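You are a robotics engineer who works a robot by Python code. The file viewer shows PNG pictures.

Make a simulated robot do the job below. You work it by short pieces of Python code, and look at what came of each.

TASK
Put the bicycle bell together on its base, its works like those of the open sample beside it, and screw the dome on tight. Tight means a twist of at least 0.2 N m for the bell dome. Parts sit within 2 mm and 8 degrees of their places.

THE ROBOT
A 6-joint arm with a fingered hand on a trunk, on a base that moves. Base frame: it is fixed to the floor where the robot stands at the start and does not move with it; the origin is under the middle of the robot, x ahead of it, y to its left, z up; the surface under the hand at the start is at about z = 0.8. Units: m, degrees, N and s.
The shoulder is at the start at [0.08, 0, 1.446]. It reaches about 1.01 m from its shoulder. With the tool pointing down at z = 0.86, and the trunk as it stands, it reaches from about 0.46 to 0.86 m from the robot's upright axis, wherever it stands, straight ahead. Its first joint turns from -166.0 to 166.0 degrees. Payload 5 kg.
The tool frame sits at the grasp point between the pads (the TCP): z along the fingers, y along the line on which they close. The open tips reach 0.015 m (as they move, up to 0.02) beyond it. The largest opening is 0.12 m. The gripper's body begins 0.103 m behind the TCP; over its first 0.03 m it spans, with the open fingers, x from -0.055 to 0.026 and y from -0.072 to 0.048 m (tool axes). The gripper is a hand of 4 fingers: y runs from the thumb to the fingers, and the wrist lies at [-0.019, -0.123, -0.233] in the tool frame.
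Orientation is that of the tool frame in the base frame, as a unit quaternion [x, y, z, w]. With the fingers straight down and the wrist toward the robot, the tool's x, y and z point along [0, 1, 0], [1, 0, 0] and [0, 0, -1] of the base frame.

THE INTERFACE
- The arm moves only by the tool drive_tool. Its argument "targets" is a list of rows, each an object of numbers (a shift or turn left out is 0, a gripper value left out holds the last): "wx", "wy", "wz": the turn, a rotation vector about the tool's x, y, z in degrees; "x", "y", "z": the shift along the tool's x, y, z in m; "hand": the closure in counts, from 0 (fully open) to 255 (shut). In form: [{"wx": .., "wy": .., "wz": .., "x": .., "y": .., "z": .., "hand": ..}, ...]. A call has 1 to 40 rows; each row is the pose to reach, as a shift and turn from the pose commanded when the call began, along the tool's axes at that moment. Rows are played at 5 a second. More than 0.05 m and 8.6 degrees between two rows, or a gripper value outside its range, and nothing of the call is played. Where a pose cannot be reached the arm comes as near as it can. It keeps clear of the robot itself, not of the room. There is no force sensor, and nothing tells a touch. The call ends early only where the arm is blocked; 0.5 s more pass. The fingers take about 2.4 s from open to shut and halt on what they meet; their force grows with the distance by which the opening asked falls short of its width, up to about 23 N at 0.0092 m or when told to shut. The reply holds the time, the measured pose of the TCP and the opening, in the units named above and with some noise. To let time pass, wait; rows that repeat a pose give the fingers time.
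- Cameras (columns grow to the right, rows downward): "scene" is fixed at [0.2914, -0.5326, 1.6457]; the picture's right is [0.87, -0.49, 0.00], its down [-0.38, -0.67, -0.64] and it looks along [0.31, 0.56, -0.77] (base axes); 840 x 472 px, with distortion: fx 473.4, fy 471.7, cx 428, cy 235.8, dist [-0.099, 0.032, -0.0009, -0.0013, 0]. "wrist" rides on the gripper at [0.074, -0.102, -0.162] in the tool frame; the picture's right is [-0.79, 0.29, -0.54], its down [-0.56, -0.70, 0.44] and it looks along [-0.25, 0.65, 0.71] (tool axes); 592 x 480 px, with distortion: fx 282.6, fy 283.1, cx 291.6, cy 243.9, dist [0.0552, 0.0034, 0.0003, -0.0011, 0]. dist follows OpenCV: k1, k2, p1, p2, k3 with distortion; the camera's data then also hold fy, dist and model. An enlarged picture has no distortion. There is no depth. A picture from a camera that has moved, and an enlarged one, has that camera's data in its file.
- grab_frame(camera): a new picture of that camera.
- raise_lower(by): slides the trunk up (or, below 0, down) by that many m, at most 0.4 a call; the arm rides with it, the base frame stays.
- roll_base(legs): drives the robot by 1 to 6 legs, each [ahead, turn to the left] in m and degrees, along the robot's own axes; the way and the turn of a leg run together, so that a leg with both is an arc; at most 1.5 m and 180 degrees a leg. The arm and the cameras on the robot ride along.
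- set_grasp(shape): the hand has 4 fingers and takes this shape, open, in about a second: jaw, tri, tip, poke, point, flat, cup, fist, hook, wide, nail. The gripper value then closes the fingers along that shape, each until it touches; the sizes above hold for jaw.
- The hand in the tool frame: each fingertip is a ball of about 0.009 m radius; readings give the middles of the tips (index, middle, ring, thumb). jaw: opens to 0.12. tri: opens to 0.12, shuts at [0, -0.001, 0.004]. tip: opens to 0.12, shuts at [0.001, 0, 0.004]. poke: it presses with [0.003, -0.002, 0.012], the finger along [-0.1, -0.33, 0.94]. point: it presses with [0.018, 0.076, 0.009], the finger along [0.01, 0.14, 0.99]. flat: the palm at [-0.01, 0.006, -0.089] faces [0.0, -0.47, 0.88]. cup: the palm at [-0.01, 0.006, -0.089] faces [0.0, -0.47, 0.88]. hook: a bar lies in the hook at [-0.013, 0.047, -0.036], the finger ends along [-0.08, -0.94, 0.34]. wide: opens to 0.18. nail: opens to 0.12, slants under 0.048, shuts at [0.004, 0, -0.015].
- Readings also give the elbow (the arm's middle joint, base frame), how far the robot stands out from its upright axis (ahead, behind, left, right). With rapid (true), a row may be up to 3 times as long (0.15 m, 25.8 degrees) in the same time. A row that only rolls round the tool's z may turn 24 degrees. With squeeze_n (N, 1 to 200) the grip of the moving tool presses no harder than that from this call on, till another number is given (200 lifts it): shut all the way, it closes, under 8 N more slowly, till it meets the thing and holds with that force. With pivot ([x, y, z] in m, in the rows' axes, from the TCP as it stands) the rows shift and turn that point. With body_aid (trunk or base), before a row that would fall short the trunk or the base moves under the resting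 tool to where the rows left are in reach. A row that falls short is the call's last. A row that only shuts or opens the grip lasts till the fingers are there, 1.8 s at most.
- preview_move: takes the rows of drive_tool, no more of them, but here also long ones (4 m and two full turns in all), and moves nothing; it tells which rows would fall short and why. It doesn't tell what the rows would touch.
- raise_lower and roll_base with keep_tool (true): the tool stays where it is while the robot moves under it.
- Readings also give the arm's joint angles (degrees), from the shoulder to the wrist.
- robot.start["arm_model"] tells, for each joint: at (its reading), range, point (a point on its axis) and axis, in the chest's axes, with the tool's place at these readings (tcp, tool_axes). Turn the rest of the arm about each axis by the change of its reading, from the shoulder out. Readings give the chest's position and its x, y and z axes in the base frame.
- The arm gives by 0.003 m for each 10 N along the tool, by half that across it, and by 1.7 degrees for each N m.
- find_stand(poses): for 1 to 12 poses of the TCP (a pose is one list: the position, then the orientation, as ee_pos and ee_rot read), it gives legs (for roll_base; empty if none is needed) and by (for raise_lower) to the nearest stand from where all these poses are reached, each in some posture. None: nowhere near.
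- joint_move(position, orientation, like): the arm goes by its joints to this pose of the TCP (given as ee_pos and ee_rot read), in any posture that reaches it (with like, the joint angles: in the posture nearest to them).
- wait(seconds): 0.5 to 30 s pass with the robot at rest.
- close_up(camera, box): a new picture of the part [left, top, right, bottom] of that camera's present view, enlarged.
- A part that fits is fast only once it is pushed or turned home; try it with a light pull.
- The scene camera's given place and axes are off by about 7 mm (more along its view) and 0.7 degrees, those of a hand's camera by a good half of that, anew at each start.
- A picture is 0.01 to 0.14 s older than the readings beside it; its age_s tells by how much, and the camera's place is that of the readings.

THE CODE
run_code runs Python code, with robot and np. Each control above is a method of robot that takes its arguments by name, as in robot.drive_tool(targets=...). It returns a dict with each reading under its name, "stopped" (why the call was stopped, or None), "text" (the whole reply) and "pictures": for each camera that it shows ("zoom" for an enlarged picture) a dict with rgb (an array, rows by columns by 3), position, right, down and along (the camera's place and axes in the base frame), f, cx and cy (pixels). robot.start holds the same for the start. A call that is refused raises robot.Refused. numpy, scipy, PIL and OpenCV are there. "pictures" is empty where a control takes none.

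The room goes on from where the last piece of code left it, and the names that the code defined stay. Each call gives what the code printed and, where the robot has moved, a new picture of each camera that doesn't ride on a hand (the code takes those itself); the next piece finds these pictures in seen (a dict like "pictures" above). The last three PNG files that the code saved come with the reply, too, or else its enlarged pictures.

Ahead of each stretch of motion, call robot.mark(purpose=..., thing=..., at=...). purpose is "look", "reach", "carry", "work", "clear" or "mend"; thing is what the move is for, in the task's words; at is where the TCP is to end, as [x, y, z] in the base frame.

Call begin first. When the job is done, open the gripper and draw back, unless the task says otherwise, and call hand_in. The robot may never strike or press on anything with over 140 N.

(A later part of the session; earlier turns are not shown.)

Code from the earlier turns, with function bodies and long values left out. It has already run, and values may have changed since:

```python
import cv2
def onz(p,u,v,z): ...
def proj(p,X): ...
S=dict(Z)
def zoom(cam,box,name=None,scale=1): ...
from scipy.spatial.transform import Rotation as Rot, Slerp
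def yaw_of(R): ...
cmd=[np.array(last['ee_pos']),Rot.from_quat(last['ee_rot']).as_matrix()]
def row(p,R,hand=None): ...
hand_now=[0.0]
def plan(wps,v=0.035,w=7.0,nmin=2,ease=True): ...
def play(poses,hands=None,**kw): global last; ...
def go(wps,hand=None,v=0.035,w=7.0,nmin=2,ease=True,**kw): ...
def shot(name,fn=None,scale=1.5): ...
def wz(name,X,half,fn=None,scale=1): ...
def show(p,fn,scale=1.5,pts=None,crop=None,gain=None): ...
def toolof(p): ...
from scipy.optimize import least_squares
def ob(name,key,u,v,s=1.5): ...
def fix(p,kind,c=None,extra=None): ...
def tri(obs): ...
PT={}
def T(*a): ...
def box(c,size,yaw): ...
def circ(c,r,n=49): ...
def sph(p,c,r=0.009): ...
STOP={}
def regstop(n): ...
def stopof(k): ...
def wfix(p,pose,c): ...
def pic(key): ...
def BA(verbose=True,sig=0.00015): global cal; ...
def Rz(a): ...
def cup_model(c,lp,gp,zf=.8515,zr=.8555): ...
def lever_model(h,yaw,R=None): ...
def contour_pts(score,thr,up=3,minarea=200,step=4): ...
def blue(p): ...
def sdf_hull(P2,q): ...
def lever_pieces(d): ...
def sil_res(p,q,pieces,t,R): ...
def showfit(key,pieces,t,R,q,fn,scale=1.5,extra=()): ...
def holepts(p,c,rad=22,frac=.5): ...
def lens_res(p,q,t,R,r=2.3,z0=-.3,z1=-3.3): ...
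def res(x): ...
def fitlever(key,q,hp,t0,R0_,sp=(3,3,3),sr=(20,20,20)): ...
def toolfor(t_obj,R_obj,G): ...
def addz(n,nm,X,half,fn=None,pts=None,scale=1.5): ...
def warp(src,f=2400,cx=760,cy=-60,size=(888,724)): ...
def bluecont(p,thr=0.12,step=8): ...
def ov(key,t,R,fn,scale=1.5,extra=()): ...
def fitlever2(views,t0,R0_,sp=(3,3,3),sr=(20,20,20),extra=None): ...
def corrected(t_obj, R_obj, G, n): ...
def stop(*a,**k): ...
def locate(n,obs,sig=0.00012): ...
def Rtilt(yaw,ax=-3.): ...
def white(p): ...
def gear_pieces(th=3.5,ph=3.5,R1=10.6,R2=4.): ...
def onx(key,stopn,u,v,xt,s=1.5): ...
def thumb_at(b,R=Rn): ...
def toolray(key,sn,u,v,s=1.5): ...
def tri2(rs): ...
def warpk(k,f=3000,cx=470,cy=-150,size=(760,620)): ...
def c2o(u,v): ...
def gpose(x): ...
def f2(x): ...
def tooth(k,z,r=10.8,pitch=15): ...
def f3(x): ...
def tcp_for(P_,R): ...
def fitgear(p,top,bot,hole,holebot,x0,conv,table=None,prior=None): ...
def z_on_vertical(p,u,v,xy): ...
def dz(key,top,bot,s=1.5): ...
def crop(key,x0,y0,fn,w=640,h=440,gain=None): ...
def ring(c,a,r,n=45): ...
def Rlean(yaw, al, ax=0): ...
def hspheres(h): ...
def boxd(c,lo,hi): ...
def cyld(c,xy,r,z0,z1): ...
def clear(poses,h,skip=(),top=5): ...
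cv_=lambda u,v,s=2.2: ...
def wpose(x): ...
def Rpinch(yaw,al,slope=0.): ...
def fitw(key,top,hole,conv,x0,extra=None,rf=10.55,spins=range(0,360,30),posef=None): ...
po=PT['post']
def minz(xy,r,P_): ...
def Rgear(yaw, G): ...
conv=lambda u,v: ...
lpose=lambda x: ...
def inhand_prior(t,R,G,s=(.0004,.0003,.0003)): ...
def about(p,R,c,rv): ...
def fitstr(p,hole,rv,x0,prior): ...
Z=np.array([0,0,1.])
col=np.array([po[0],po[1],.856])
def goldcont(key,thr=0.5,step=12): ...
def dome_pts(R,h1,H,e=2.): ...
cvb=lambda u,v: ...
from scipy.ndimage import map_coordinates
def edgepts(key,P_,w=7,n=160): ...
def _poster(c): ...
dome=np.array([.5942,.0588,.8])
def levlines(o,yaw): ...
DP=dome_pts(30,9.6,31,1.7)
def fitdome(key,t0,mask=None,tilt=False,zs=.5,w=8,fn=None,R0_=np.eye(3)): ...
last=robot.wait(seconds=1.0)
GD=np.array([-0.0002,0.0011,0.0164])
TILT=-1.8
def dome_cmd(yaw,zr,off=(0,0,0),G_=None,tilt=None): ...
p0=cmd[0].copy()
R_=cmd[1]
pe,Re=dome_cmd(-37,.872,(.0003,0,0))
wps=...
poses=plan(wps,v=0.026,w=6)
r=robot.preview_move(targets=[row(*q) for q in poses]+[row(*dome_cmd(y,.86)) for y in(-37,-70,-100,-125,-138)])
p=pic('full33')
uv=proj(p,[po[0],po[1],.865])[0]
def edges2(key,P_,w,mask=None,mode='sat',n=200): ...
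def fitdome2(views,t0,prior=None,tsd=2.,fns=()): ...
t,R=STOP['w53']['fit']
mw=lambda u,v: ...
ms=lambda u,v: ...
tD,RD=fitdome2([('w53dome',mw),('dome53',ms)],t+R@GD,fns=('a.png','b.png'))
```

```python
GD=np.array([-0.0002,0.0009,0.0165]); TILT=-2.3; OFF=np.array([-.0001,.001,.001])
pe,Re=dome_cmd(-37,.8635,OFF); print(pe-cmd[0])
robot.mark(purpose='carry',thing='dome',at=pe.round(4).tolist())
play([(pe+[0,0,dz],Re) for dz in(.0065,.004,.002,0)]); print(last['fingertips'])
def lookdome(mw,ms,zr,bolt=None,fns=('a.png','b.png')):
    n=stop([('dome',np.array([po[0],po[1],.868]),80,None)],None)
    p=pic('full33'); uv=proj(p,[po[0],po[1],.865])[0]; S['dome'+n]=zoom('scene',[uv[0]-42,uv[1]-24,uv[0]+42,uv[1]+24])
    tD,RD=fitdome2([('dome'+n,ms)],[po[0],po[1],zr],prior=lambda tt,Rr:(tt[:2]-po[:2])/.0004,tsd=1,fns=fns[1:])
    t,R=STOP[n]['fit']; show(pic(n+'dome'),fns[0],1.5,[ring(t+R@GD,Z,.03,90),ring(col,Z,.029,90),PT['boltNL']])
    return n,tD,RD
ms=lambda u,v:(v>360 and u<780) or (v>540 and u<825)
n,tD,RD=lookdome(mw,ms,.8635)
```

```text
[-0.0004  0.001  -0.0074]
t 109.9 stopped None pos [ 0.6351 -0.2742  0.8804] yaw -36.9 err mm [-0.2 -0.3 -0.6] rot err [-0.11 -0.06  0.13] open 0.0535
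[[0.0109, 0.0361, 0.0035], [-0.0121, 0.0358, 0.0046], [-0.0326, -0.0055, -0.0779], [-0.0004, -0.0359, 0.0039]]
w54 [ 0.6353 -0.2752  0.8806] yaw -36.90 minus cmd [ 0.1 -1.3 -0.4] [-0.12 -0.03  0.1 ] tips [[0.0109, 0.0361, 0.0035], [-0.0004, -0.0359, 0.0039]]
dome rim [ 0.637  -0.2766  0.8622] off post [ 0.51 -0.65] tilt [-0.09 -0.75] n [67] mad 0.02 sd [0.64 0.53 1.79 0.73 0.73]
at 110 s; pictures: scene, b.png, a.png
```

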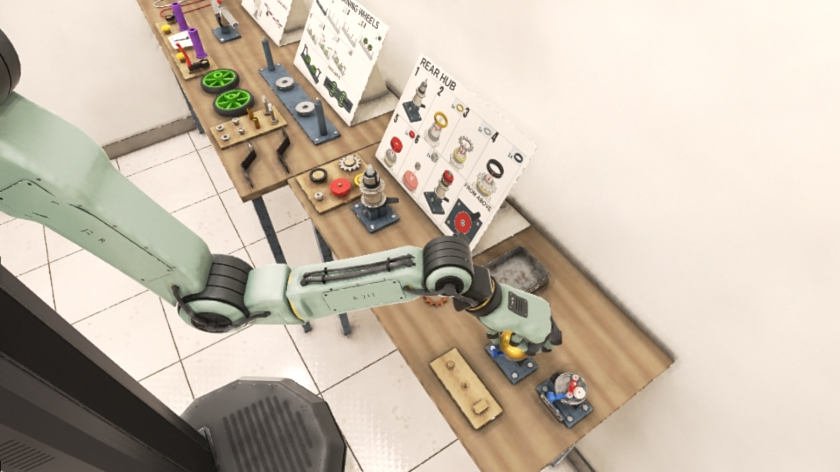

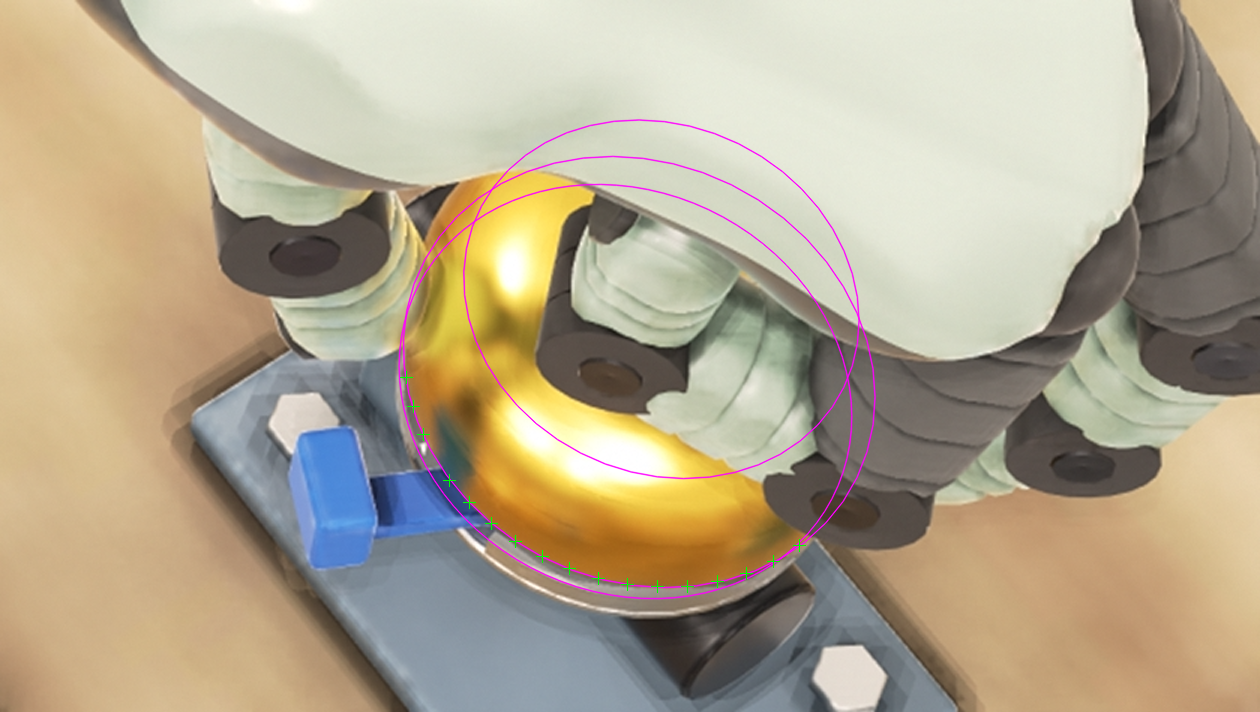

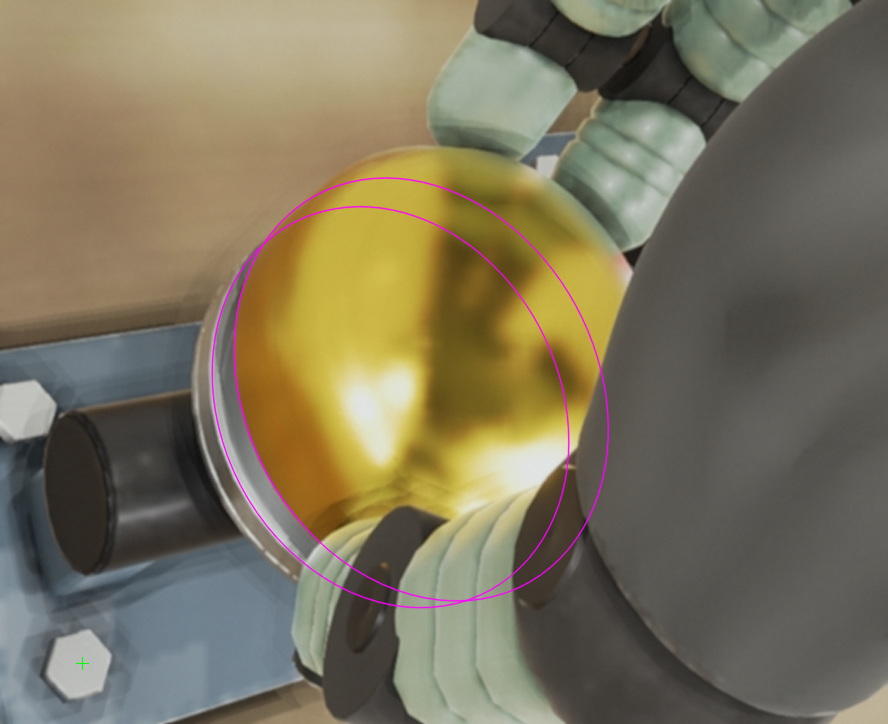

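```python
locate('w54',[('boltNL','w54dome',80,664)])
t,R=STOP['w54']['fit']
tD,RD=fitdome2([('w54dome',mw),('domew54',ms)],t+R@GD)
print('in tool',(R.T@(tD-t)*1e3).round(2),(R.T@RD[:,2]).round(3))
```

```text
located [ 0.6354 -0.2754  0.8807] minus cmd [ 0.13 -1.56 -0.28] res [ 0.01 -0.  ]
dome rim [ 0.6367 -0.2768  0.8633] off post [ 0.2  -0.82] tilt [ 0.89 -1.08] n [86, 66] mad 0.04 sd [0.06 0.07 0.06 0.32 0.32]
in tool [-0.28  1.13 17.41] [-0.025  0.036 -0.999]
at 110 s; pictures: none, as the robot has not moved
```

```python
OFF=np.array([-.0002,.0016,.0003])
pe,Re=dome_cmd(-37,.8603,OFF); print(pe-cmd[0])
robot.mark(purpose='carry',thing='dome',at=pe.round(4).tolist())
play([(pe+[0,0,dz],Re) for dz in(.003,.0015,0)]); print(last['fingertips'])
ms=lambda u,v:(v>375 and u<770) or (v>555 and u<825)
n,tD,RD=lookdome(mw,ms,.8605)
```

```text
[-0.0001  0.0006 -0.0039]
t 111.0 stopped None pos [ 0.6358 -0.2738  0.8794] yaw -36.9 err mm [ 0.6 -0.5  2.3] rot err [-0.16 -0.21  0.13] open 0.0539
[[0.0109, 0.0361, 0.0035], [-0.012, 0.0345, 0.0027], [-0.0325, -0.0068, -0.0738], [0.0006, -0.0362, 0.0023]]
w55 [ 0.6356 -0.2742  0.8797] yaw -36.89 minus cmd [ 0.4 -0.9  2.6] [-0.17 -0.21  0.11] tips [[0.0109, 0.0361, 0.0035], [0.0006, -0.0362, 0.0023]]
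dome rim [ 0.6366 -0.2762  0.8611] off post [ 0.14 -0.2 ] tilt [-0.28  0.01] n [63] mad 0.04 sd [0.35 0.3  0.99 0.78 0.65]
at 111 s; pictures: scene, b.png, a.png
```

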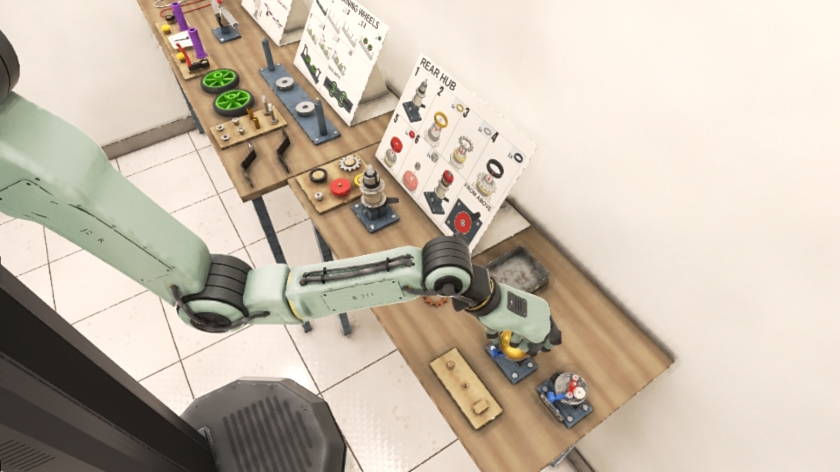

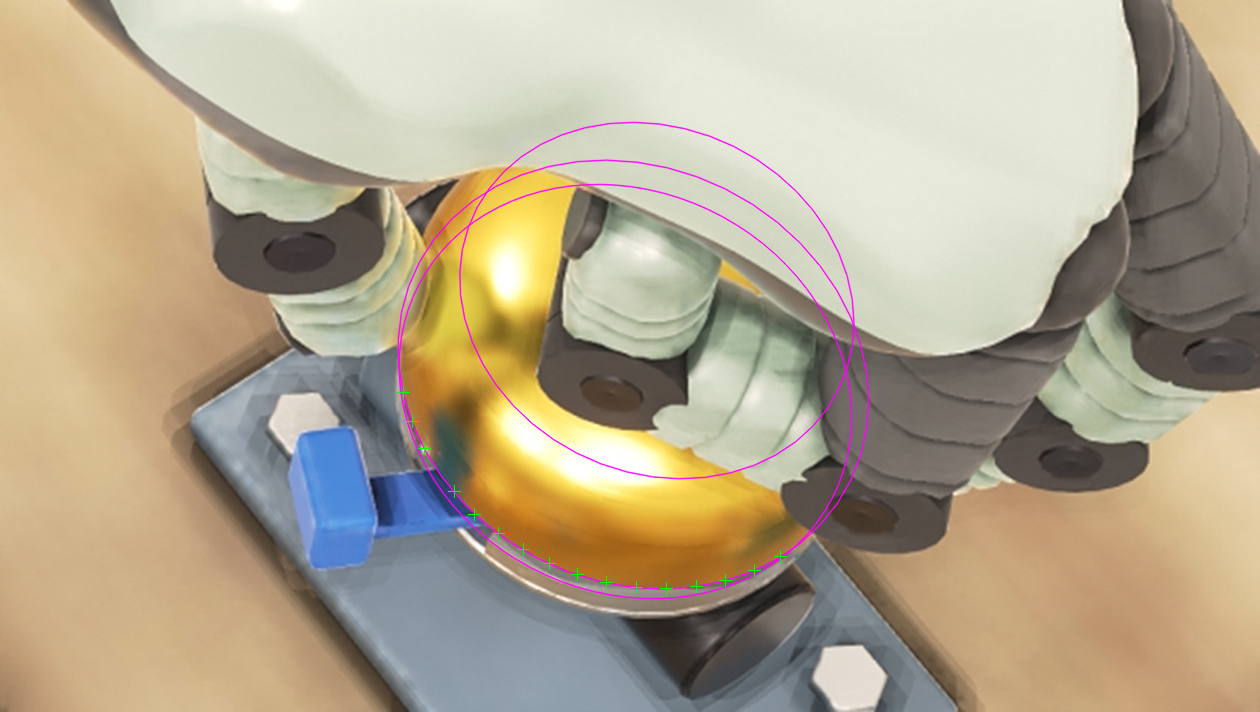

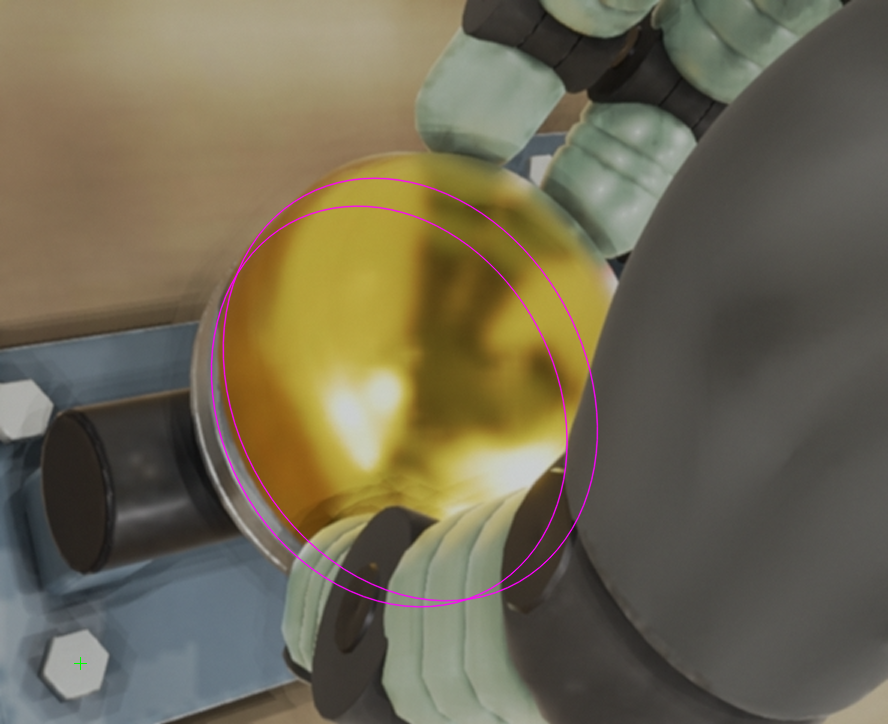

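```python
locate('w55',[('boltNL','w55dome',77,664)])
t,R=STOP['w55']['fit']
tD,RD=fitdome2([('w55dome',mw),('domew55',ms)],t+R@GD,fns=('a.png','b.png'))
print('in tool',(R.T@(tD-t)*1e3).round(2),(R.T@RD[:,2]).round(3))
p=pic('full33'); uv=proj(p,[po[0]-.02,po[1]-.018,.858])[0]; S['rim55']=zoom('scene',[uv[0]-21,uv[1]-12,uv[0]+21,uv[1]+12],'c.png',1.5)
print(last['text'])
```

```text
located [ 0.6355 -0.2746  0.8799] minus cmd [ 0.35 -1.28  2.81] res [ 0.02 -0.  ]
dome rim [ 0.6368 -0.276   0.861 ] off post [ 0.3  -0.02] tilt [ 0.55 -0.24] n [80, 62] mad 0.04 sd [0.06 0.08 0.07 0.35 0.34]
in tool [-0.38  1.04 18.93] [-0.011  0.047 -0.999]
clock: 111.0
ee_pos: [0.6358, -0.2738, 0.8794]
ee_rot: [0.894, 0.447, 0.01, 0.02]
opening: 0.0539
shape: tri
fingertips: [[0.0109, 0.0361, 0.0035], [-0.012, 0.0345, 0.0027], [-0.0325, -0.0068, -0.0738], [0.0006, -0.0362, 0.0023]]
joint angles: [25.5, 15.4, 0.0, 88.2, -8.0, -64.8, 12.3]
elbow: [0.214, -0.0644, 1.0633]
joints allow a turn about the tool's z of: [110.0, -110.0]
trunk travel left (down, up): [-0.725, 0.115]
robot x, y, heading: [0.0006, -0.0, -0.2]
stands out: [0.7, 0.296, 0.338, 0.34]
chest position: [-0.0008, 0.0003, 1.445]
chest axes: [[1.0, -0.0001, 0.0007], [0.0001, 1.0, 0.0], [-0.0007, 0.0, 1.0]]
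at 111 s; pictures: a.png, b.png, c.png
```

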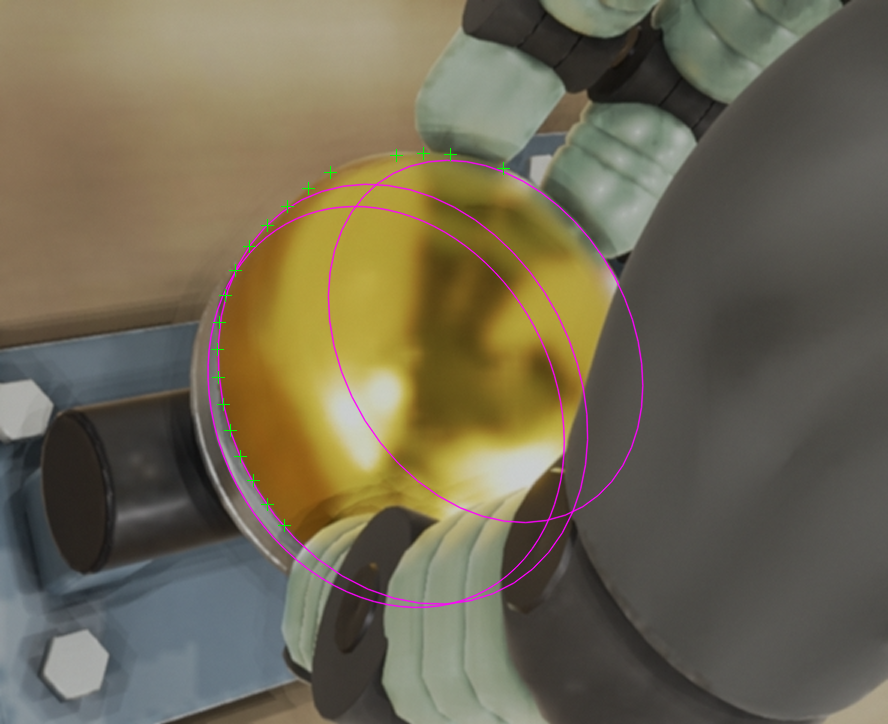

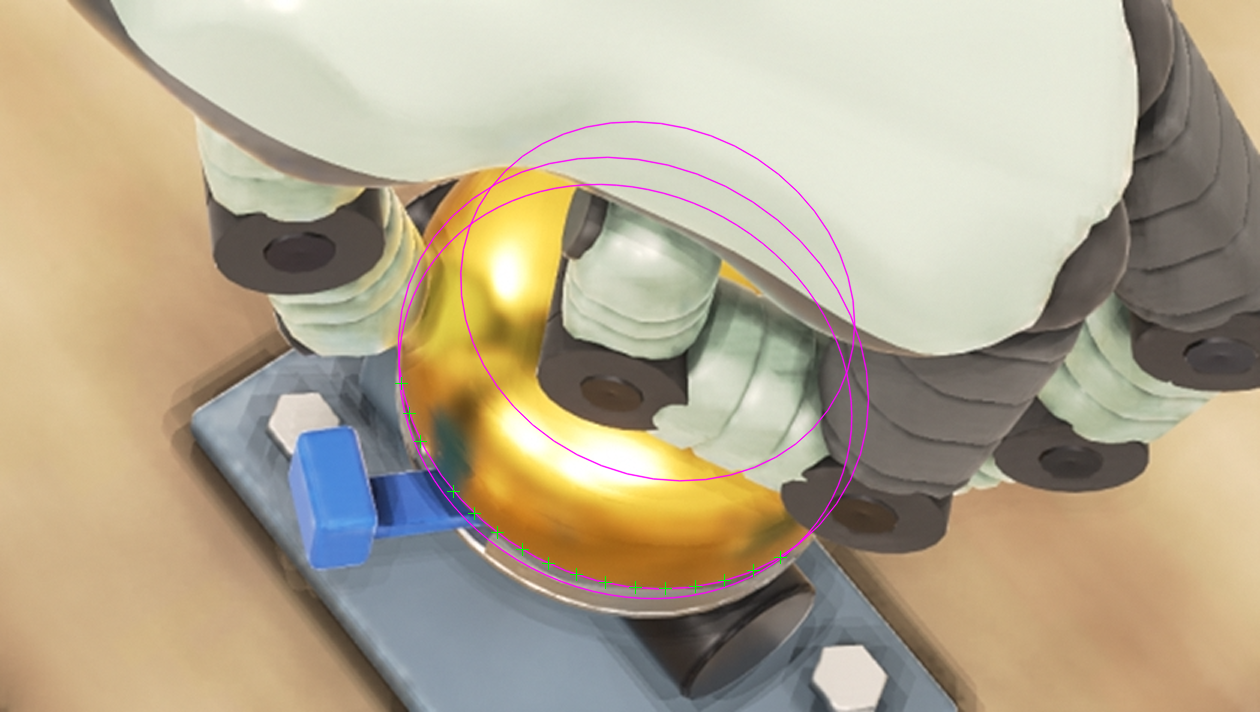

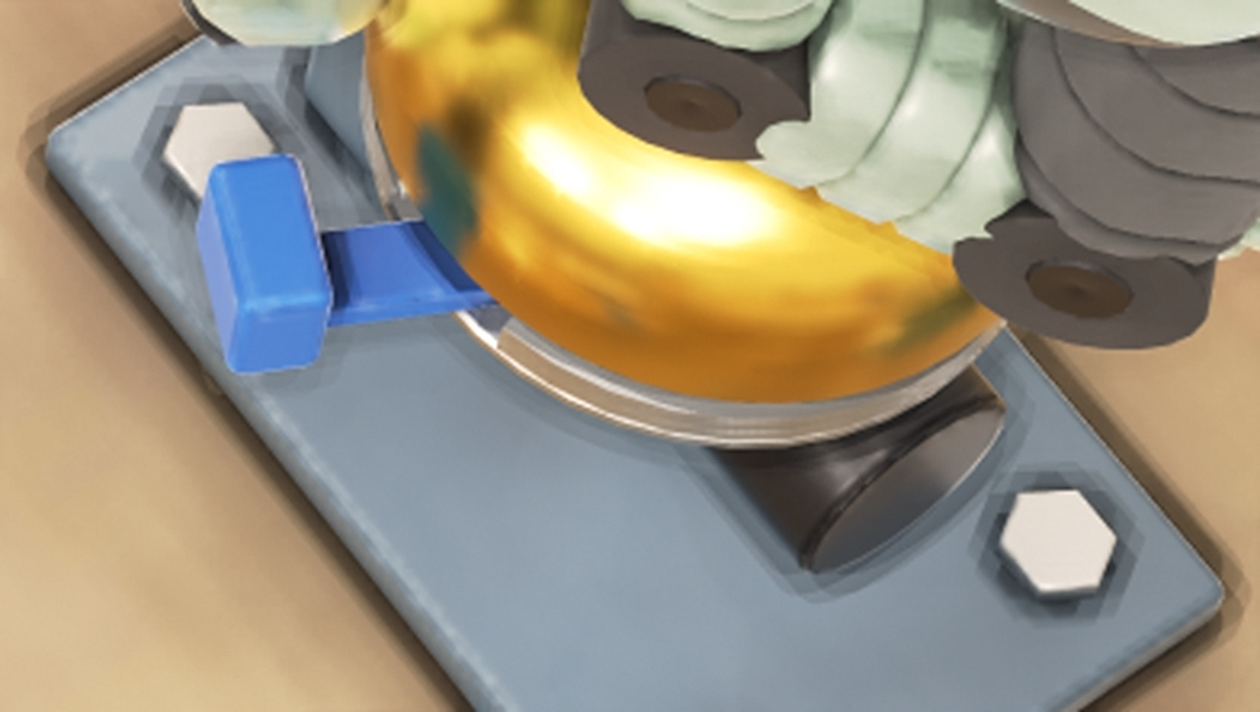

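```python
def offs(yaw): return np.array([np.interp(yaw,[-140,-60,-37,10,60],[-.0003,.0002,-.0002,-.0003,-.0003]),np.interp(yaw,[-140,-60,-37,10,60],[.0002,.0008,.0013,.001,.001]),0])
def hpose(yaw,z,tilt=None):   # hand on the post's axis, TCP at height z
    R=Rtilt(yaw,TILT if tilt is None else tilt); c=R@np.array([-.0003,.0005,.004]); return np.array([po[0]-c[0],po[1]-c[1],z])+offs(yaw),R
def stroke(y0,y1,z0,z1,step=8.2):
    n=int(np.ceil(abs(y1-y0)/step*1.12)); s=np.arange(1,n+1)/n; s=0.76*s+0.24*(3*s**2-2*s**3)
    return [hpose(y0+(y1-y0)*f,z0+(z1-z0)*f) for f in s]
print(hpose(-37,cmd[0][2])[0]-cmd[0])
poses=stroke(-37,-136,cmd[0][2],cmd[0][2]-.0005)
robot.mark(purpose='work',thing='dome',at=poses[-1][0].round(4).tolist())
play(poses); print(last['fingertips'],last['chest_axes'] if 'chest_axes' in last else '')
n=stop([('dome',np.array([po[0],po[1],.868]),80,'a.png')],None)
p=pic('full33'); uv=proj(p,[po[0],po[1],.865])[0]; S['dome'+n]=zoom('scene',[uv[0]-42,uv[1]-24,uv[0]+42,uv[1]+24],'b.png',1.5)
```

```text
[ 0.0008 -0.0008  0.    ]
t 114.2 stopped None pos [ 0.638  -0.2757  0.8784] yaw -135.9 err mm [ 1.1 -0.2  1.8] rot err [0.1 0.1 0.1] open 0.0543
[[0.0109, 0.0361, 0.0035], [-0.012, 0.0345, 0.0027], [-0.0325, -0.0068, -0.0738], [0.0013, -0.0357, 0.0029]] 
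w56 [ 0.6381 -0.2755  0.8782] yaw -135.88 minus cmd [1.2 0.  1.7] [0.1  0.09 0.12] tips [[0.0109, 0.0361, 0.0035], [0.0013, -0.0357, 0.0029]]
at 114 s; pictures: scene, a.png, b.png
```

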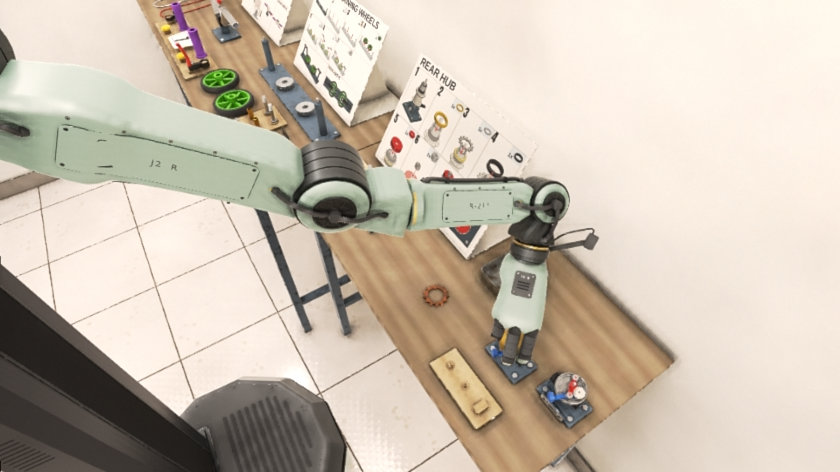

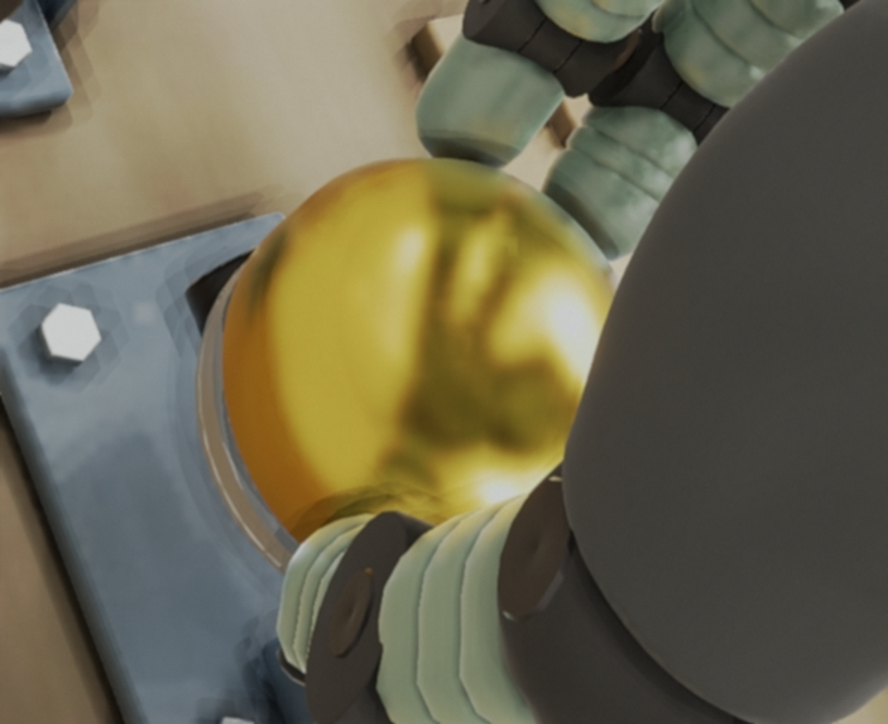

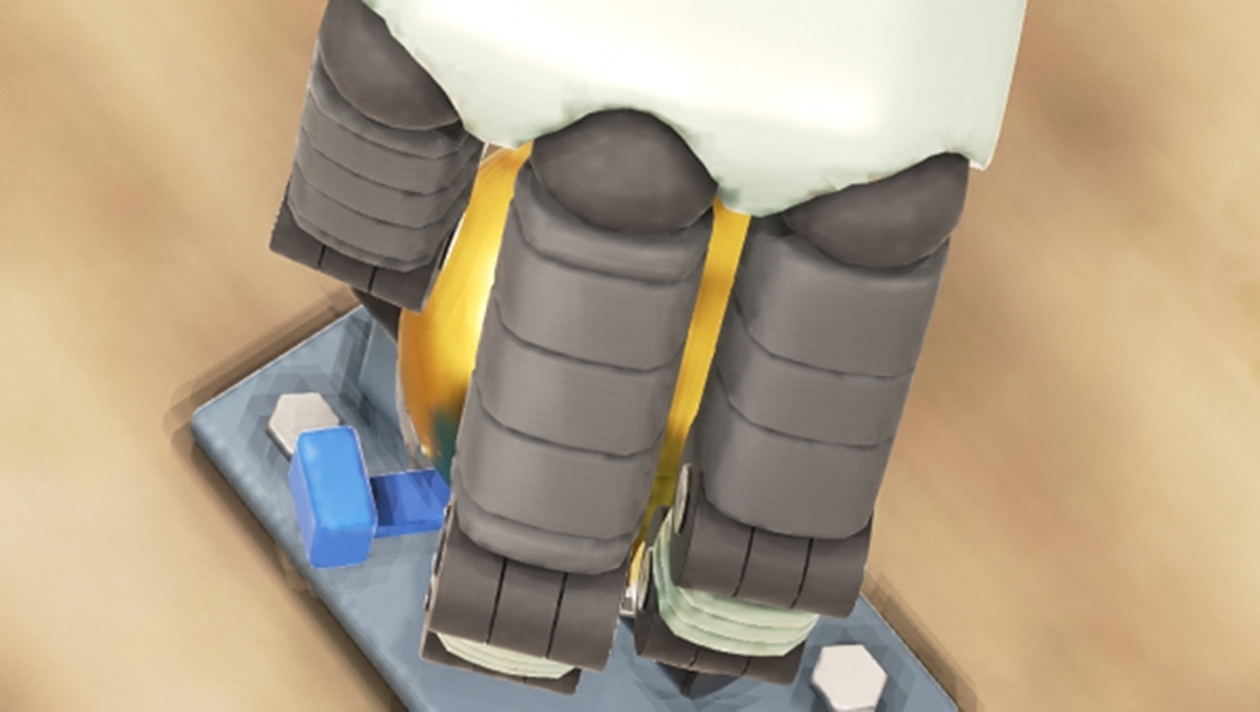

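```python
p=pic('w56dome'); print(proj(p,PT['boltFR'])*1.5)
locate('w56',[('boltFR','w56dome',72,332)])
t,R=STOP['w56']['fit']
axisp=np.array([.6367,-.2760])
def dome_h(key,mask=mw,fn=None,z0=.86):
    return fitdome2([(key,mask)],[po[0],po[1],z0],prior=lambda tt,Rr:(tt[:2]-axisp)/.00005,tsd=.1,fns=(fn,) if fn else ())
tD,RD=dome_h('w56dome',fn='a.png'); print('in tool',(R.T@(tD-t)*1e3).round(2))
dome_h('w55dome')
for k,fn in(('w56','b.png'),):
    c=pic(k)['position']; u=(c-po)*[1,1,0]; u/=np.linalg.norm(u); u=Rz(-35)@u
    addz(k,'rim',col+.03*u+[0,0,.002],22,fn,pts=[ring(col,Z,.029,180),ring(tD,Z,.03,180)])
```

```text
[[ 69.4876 331.3088]]
located [ 0.6383 -0.2756  0.8781] minus cmd [ 1.43 -0.12  1.6 ] res [-0.02 -0.  ]
dome rim [ 0.6367 -0.2761  0.8603] off post [ 0.21 -0.15] tilt [ 0.05 -0.03] n [81] mad 0.05 sd [0.05 0.05 0.11 0.12 0.1 ]
in tool [-0.73  0.8  17.86]
dome rim [ 0.6367 -0.276   0.8613] off post [ 0.24 -0.  ] tilt [-0.01  0.05] n [82] mad 0.05 sd [0.05 0.05 0.11 0.1  0.11]
at 114 s; pictures: a.png, b.png
```

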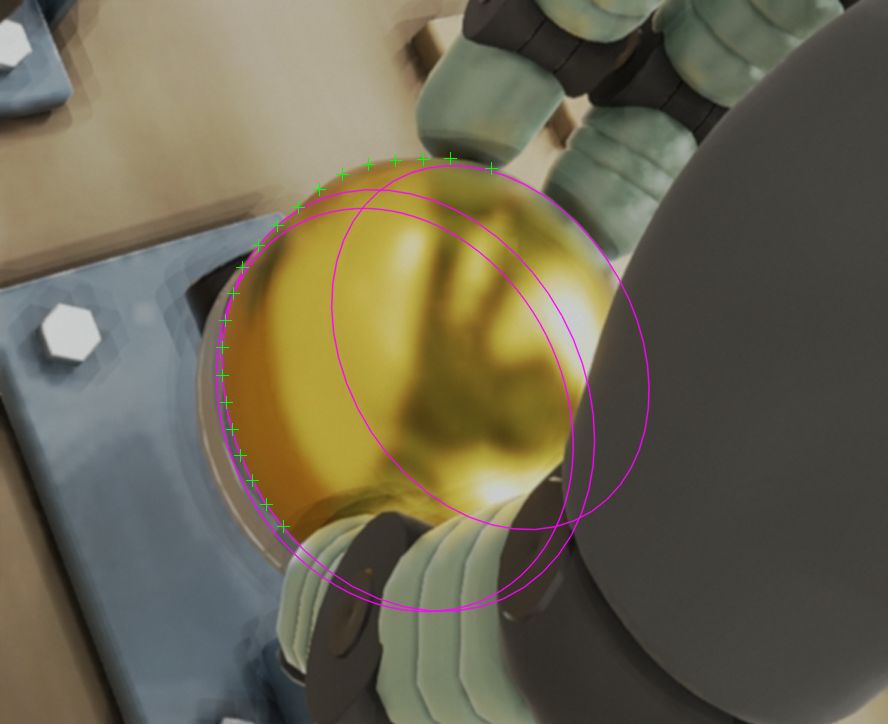

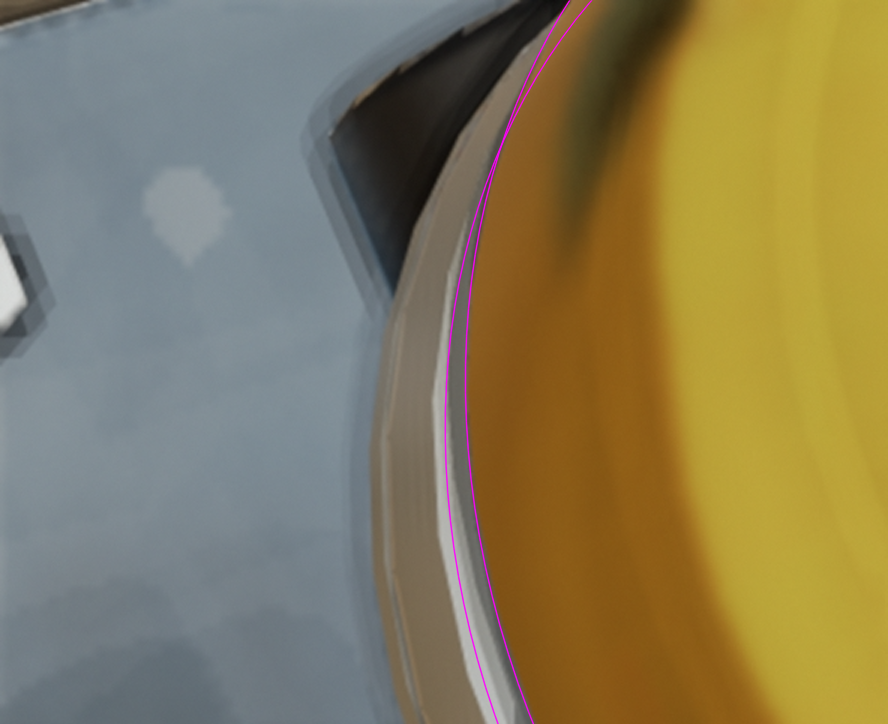

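```python
def back(z1,y1=-37):
    y0=yaw_of(cmd[1]); z0=cmd[0][2]
    poses=[(cmd[0].copy(),cmd[1])]+stroke(y0,y1,z0,z1)
    robot.mark(purpose='reach',thing='dome',at=poses[-1][0].round(4).tolist())
    play(poses,[110]*len(poses)); print(last['fingertips'])
def scene_h(name,fn=None):
    p=pic('full33'); uv=proj(p,[po[0],po[1],.865])[0]; S[name]=zoom('scene',[uv[0]-42,uv[1]-24,uv[0]+42,uv[1]+24])
    return dome_h(name,mask=msk,fn=fn)[0][2]
msk=lambda u,v:(v>545 and 520<u<760)
print('w55 by scene'); dome_h('domew55',mask=msk)
back(.8745)
n=stop([('dome',np.array([po[0],po[1],.868]),80,'a.png')],None)
H=[scene_h('dome'+n,'b.png')]
```

```text
w55 by scene
dome rim [ 0.6367 -0.276   0.8608] off post [ 0.21 -0.03] tilt [0.01 0.01] n [34] mad 0.04 sd [0.05 0.05 0.14 0.1  0.1 ]
t 118.6 stopped None pos [ 0.636 -0.273  0.875] yaw -37.0 err mm [0.  1.  0.5] rot err [-0.15  0.04 -0.03] open 0.068
[[0.0117, 0.0429, 0.0039], [-0.0119, 0.0431, 0.0038], [-0.0335, -0.0077, -0.0662], [0.0004, -0.045, 0.0028]]
w57 [ 0.6364 -0.2737  0.8747] yaw -36.95 minus cmd [0.4 0.4 0.2] [-0.21  0.04  0.04] tips [[0.0117, 0.0429, 0.0039], [0.0004, -0.045, 0.0028]]
dome rim [ 0.6367 -0.276   0.8606] off post [ 0.21 -0.03] tilt [0.   0.01] n [34] mad 0.04 sd [0.05 0.05 0.14 0.1  0.1 ]
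at 119 s; pictures: scene, a.png, b.png
```

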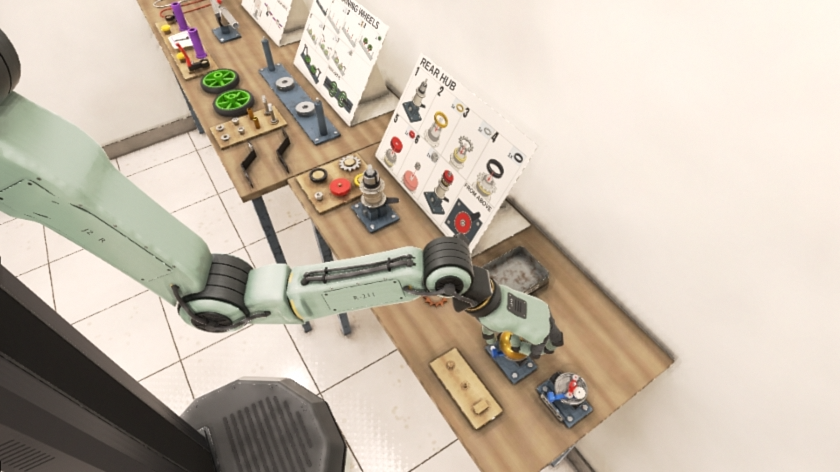

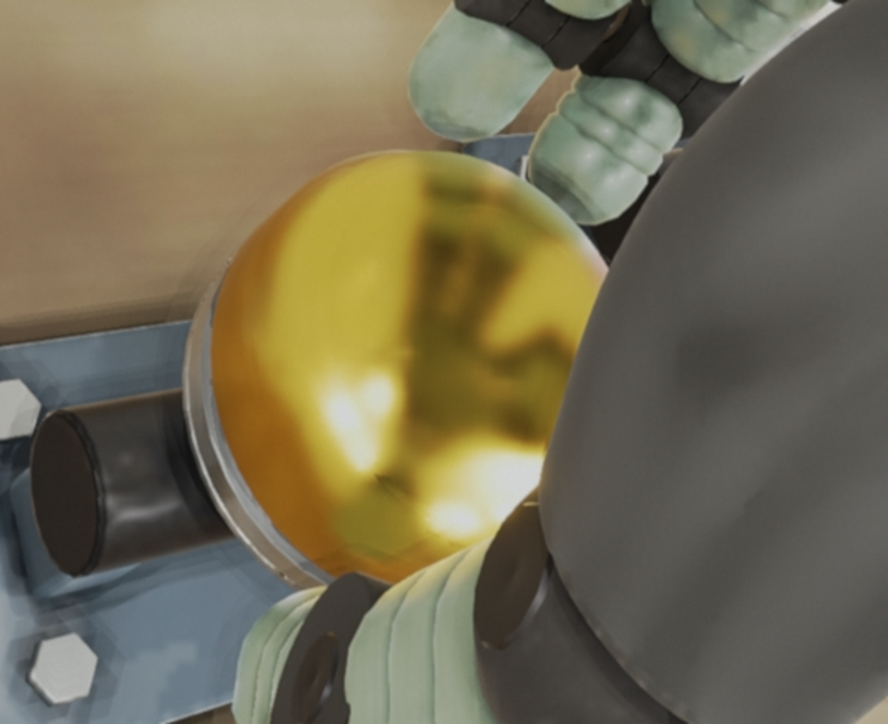

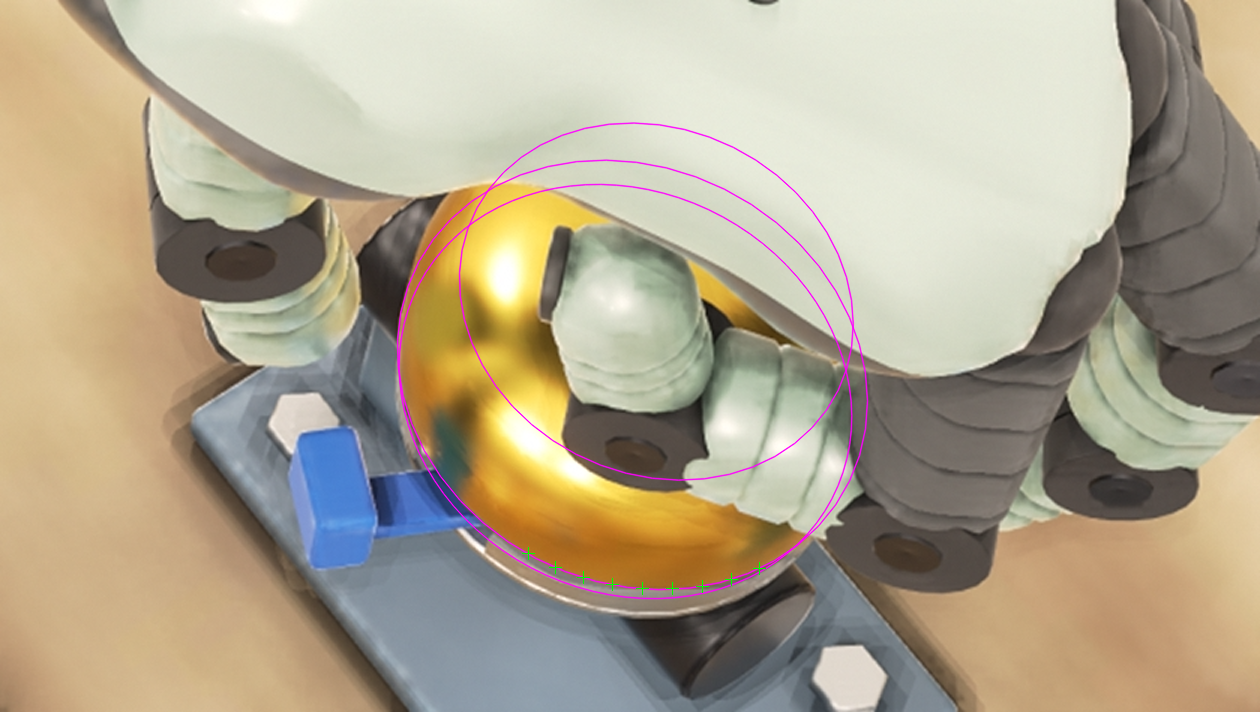

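```python
TILT=-1.5
YA,YB=54,-136
def ret_high():
    y0=yaw_of(cmd[1]); z0=cmd[0][2]
    if y0>-60: first=[hpose(y0,z0+.005),hpose(y0+2,.8845)]; y0+=2
    else: first=[(cmd[0].copy(),cmd[1])]
    n=int(np.ceil(abs(YA-y0)/8.3*1.08)); s=np.arange(1,n+1)/n; s=0.85*s+0.15*(3*s**2-2*s**3); ys=y0+(YA-y0)*s
    poses=first+[hpose(y,np.interp(y,[-136,-110,28,YA],[z0 if y0<-60 else .8845,.8845,.8845,.8812])) for y in ys]
    robot.mark(purpose='reach',thing='dome',at=poses[-1][0].round(4).tolist())
    return play(poses,[hand_now[0] if y0>-60 else 122]*len(first)+[122]*len(ys))
def turn_high(sq=4):
    poses=[(cmd[0].copy(),cmd[1])]+stroke(YA,YB,.8812,.8808)
    robot.mark(purpose='work',thing='dome',at=poses[-1][0].round(4).tolist())
    r=play(poses,[176]*len(poses),squeeze_n=sq); print(r['fingertips']); return r
r=robot.preview_move(targets=[row(*hpose(y,.8812)) for y in(-20,10,35,YA)]); print(r['text'].split('\n')[0])
if r['text'].startswith('every'):
    ret_high(); print(last['fingertips'])
    n=stop([('dome',np.array([po[0],po[1],.868]),80,'a.png')],None)
    p=pic('full33'); uv=proj(p,[po[0],po[1],.865])[0]; S['dome'+n]=zoom('scene',[uv[0]-42,uv[1]-24,uv[0]+42,uv[1]+24],'b.png',1.5)
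```

```text
every row is in reach
t 121.8 stopped None pos [ 0.6351 -0.2759  0.8805] yaw 54.0 err mm [-0.5 -0.6 -0.7] rot err [ 0.28 -0.45 -0.  ] open 0.0623
[[0.0112, 0.0398, 0.0049], [-0.0119, 0.0406, 0.0044], [-0.0335, -0.0077, -0.0662], [0.0002, -0.0409, 0.0033]]
w58 [ 0.6358 -0.2752  0.8812] yaw 53.94 minus cmd [0.2 0.1 0. ] [ 0.22 -0.46 -0.07] tips [[0.0112, 0.0398, 0.0049], [0.0002, -0.0409, 0.0033]]
at 122 s; pictures: scene, a.png, b.png
```

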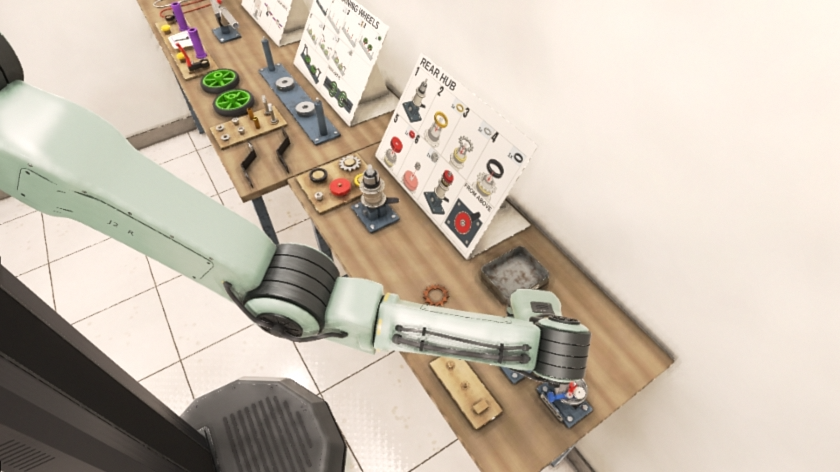

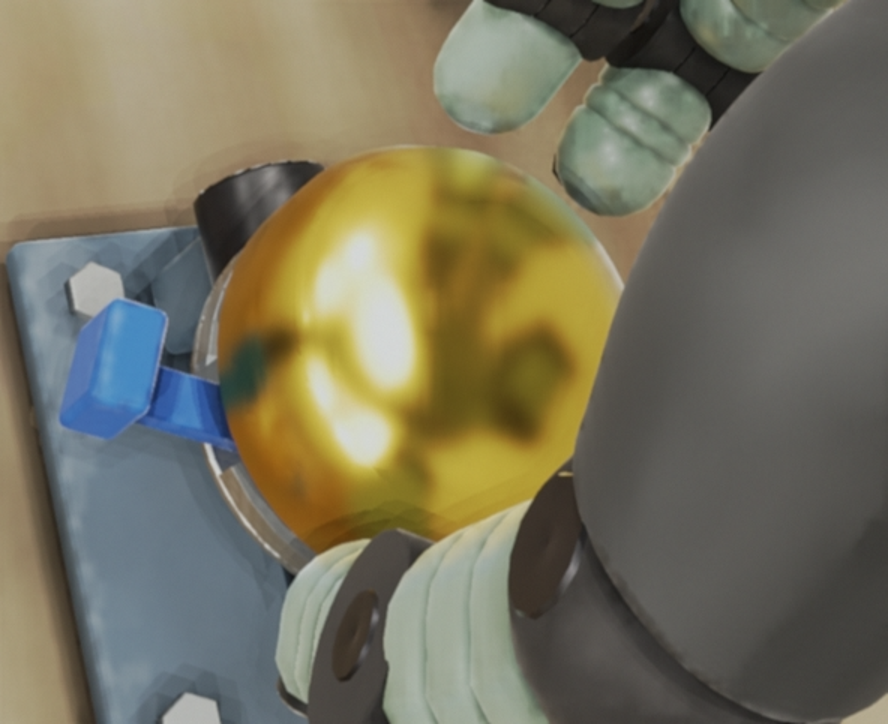

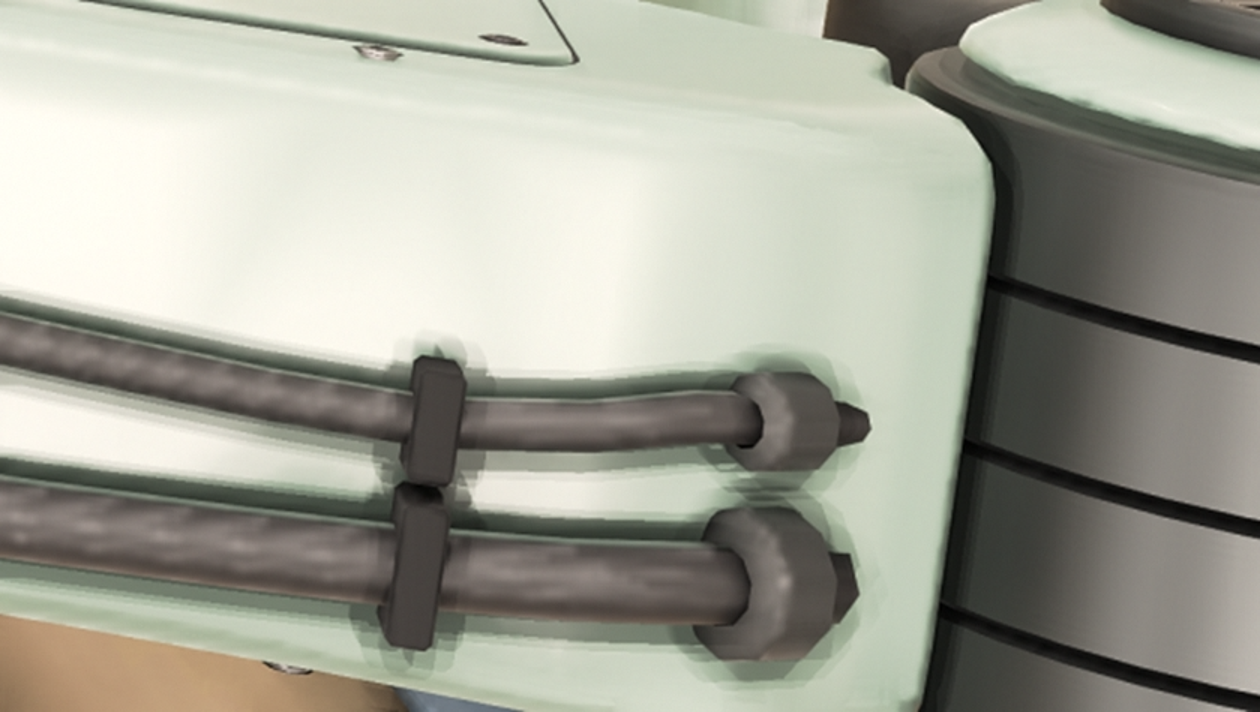

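```python
locate('w58',[('boltNL','w58dome',96,288)])
t,R=STOP['w58']['fit']; tD,_=dome_h('w58dome'); print('dome axis in tool at tip height',(R.T@(np.array([tD[0],tD[1],t[2]-.004])-t)*1e3).round(2))
def rimzoom(k,fn=None):
    c=pic(k)['position']; u=(c-po)*[1,1,0]; u/=np.linalg.norm(u); u=Rz(-35)@u
    addz(k,'rim',col+.03*u+[0,0,.002],22,fn)
rimzoom('w58')
turn_high(4)
n=stop([('dome',np.array([po[0],po[1],.868]),80,'a.png')],None); rimzoom(n,'b.png')
p=pic('full33'); uv=proj(p,[po[0],po[1],.865])[0]; S['dome'+n]=zoom('scene',[uv[0]-42,uv[1]-24,uv[0]+42,uv[1]+24],'c.png',1.5)
```

```text
located [ 0.6366 -0.2771  0.8809] minus cmd [ 0.95 -1.85 -0.34] res [0.05 0.11]
dome rim [ 0.6376 -0.276   0.8589] off post [ 1.09 -0.05] tilt [-0.03  0.44] n [80] mad 0.13 sd [0.14 0.06 0.21 0.1  0.4 ]
dome axis in tool at tip height [-0.16  1.38  4.05]
t 128.2 stopped None pos [ 0.6373 -0.2755  0.8821] yaw -136.2 err mm [0.4 0.  1.3] rot err [-0.05 -0.12 -0.15] open 0.049
[[0.0108, 0.0332, 0.005], [-0.0118, 0.0329, 0.0044], [-0.0332, -0.0061, -0.0738], [-0.0002, -0.0335, 0.0034]]
w59 [ 0.6372 -0.2755  0.8822] yaw -136.11 minus cmd [0.3 0.1 1.4] [-0.03 -0.14 -0.11] tips [[0.0108, 0.0332, 0.005], [-0.0002, -0.0335, 0.0034]]
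at 128 s; pictures: scene, a.png, b.png, c.png
```

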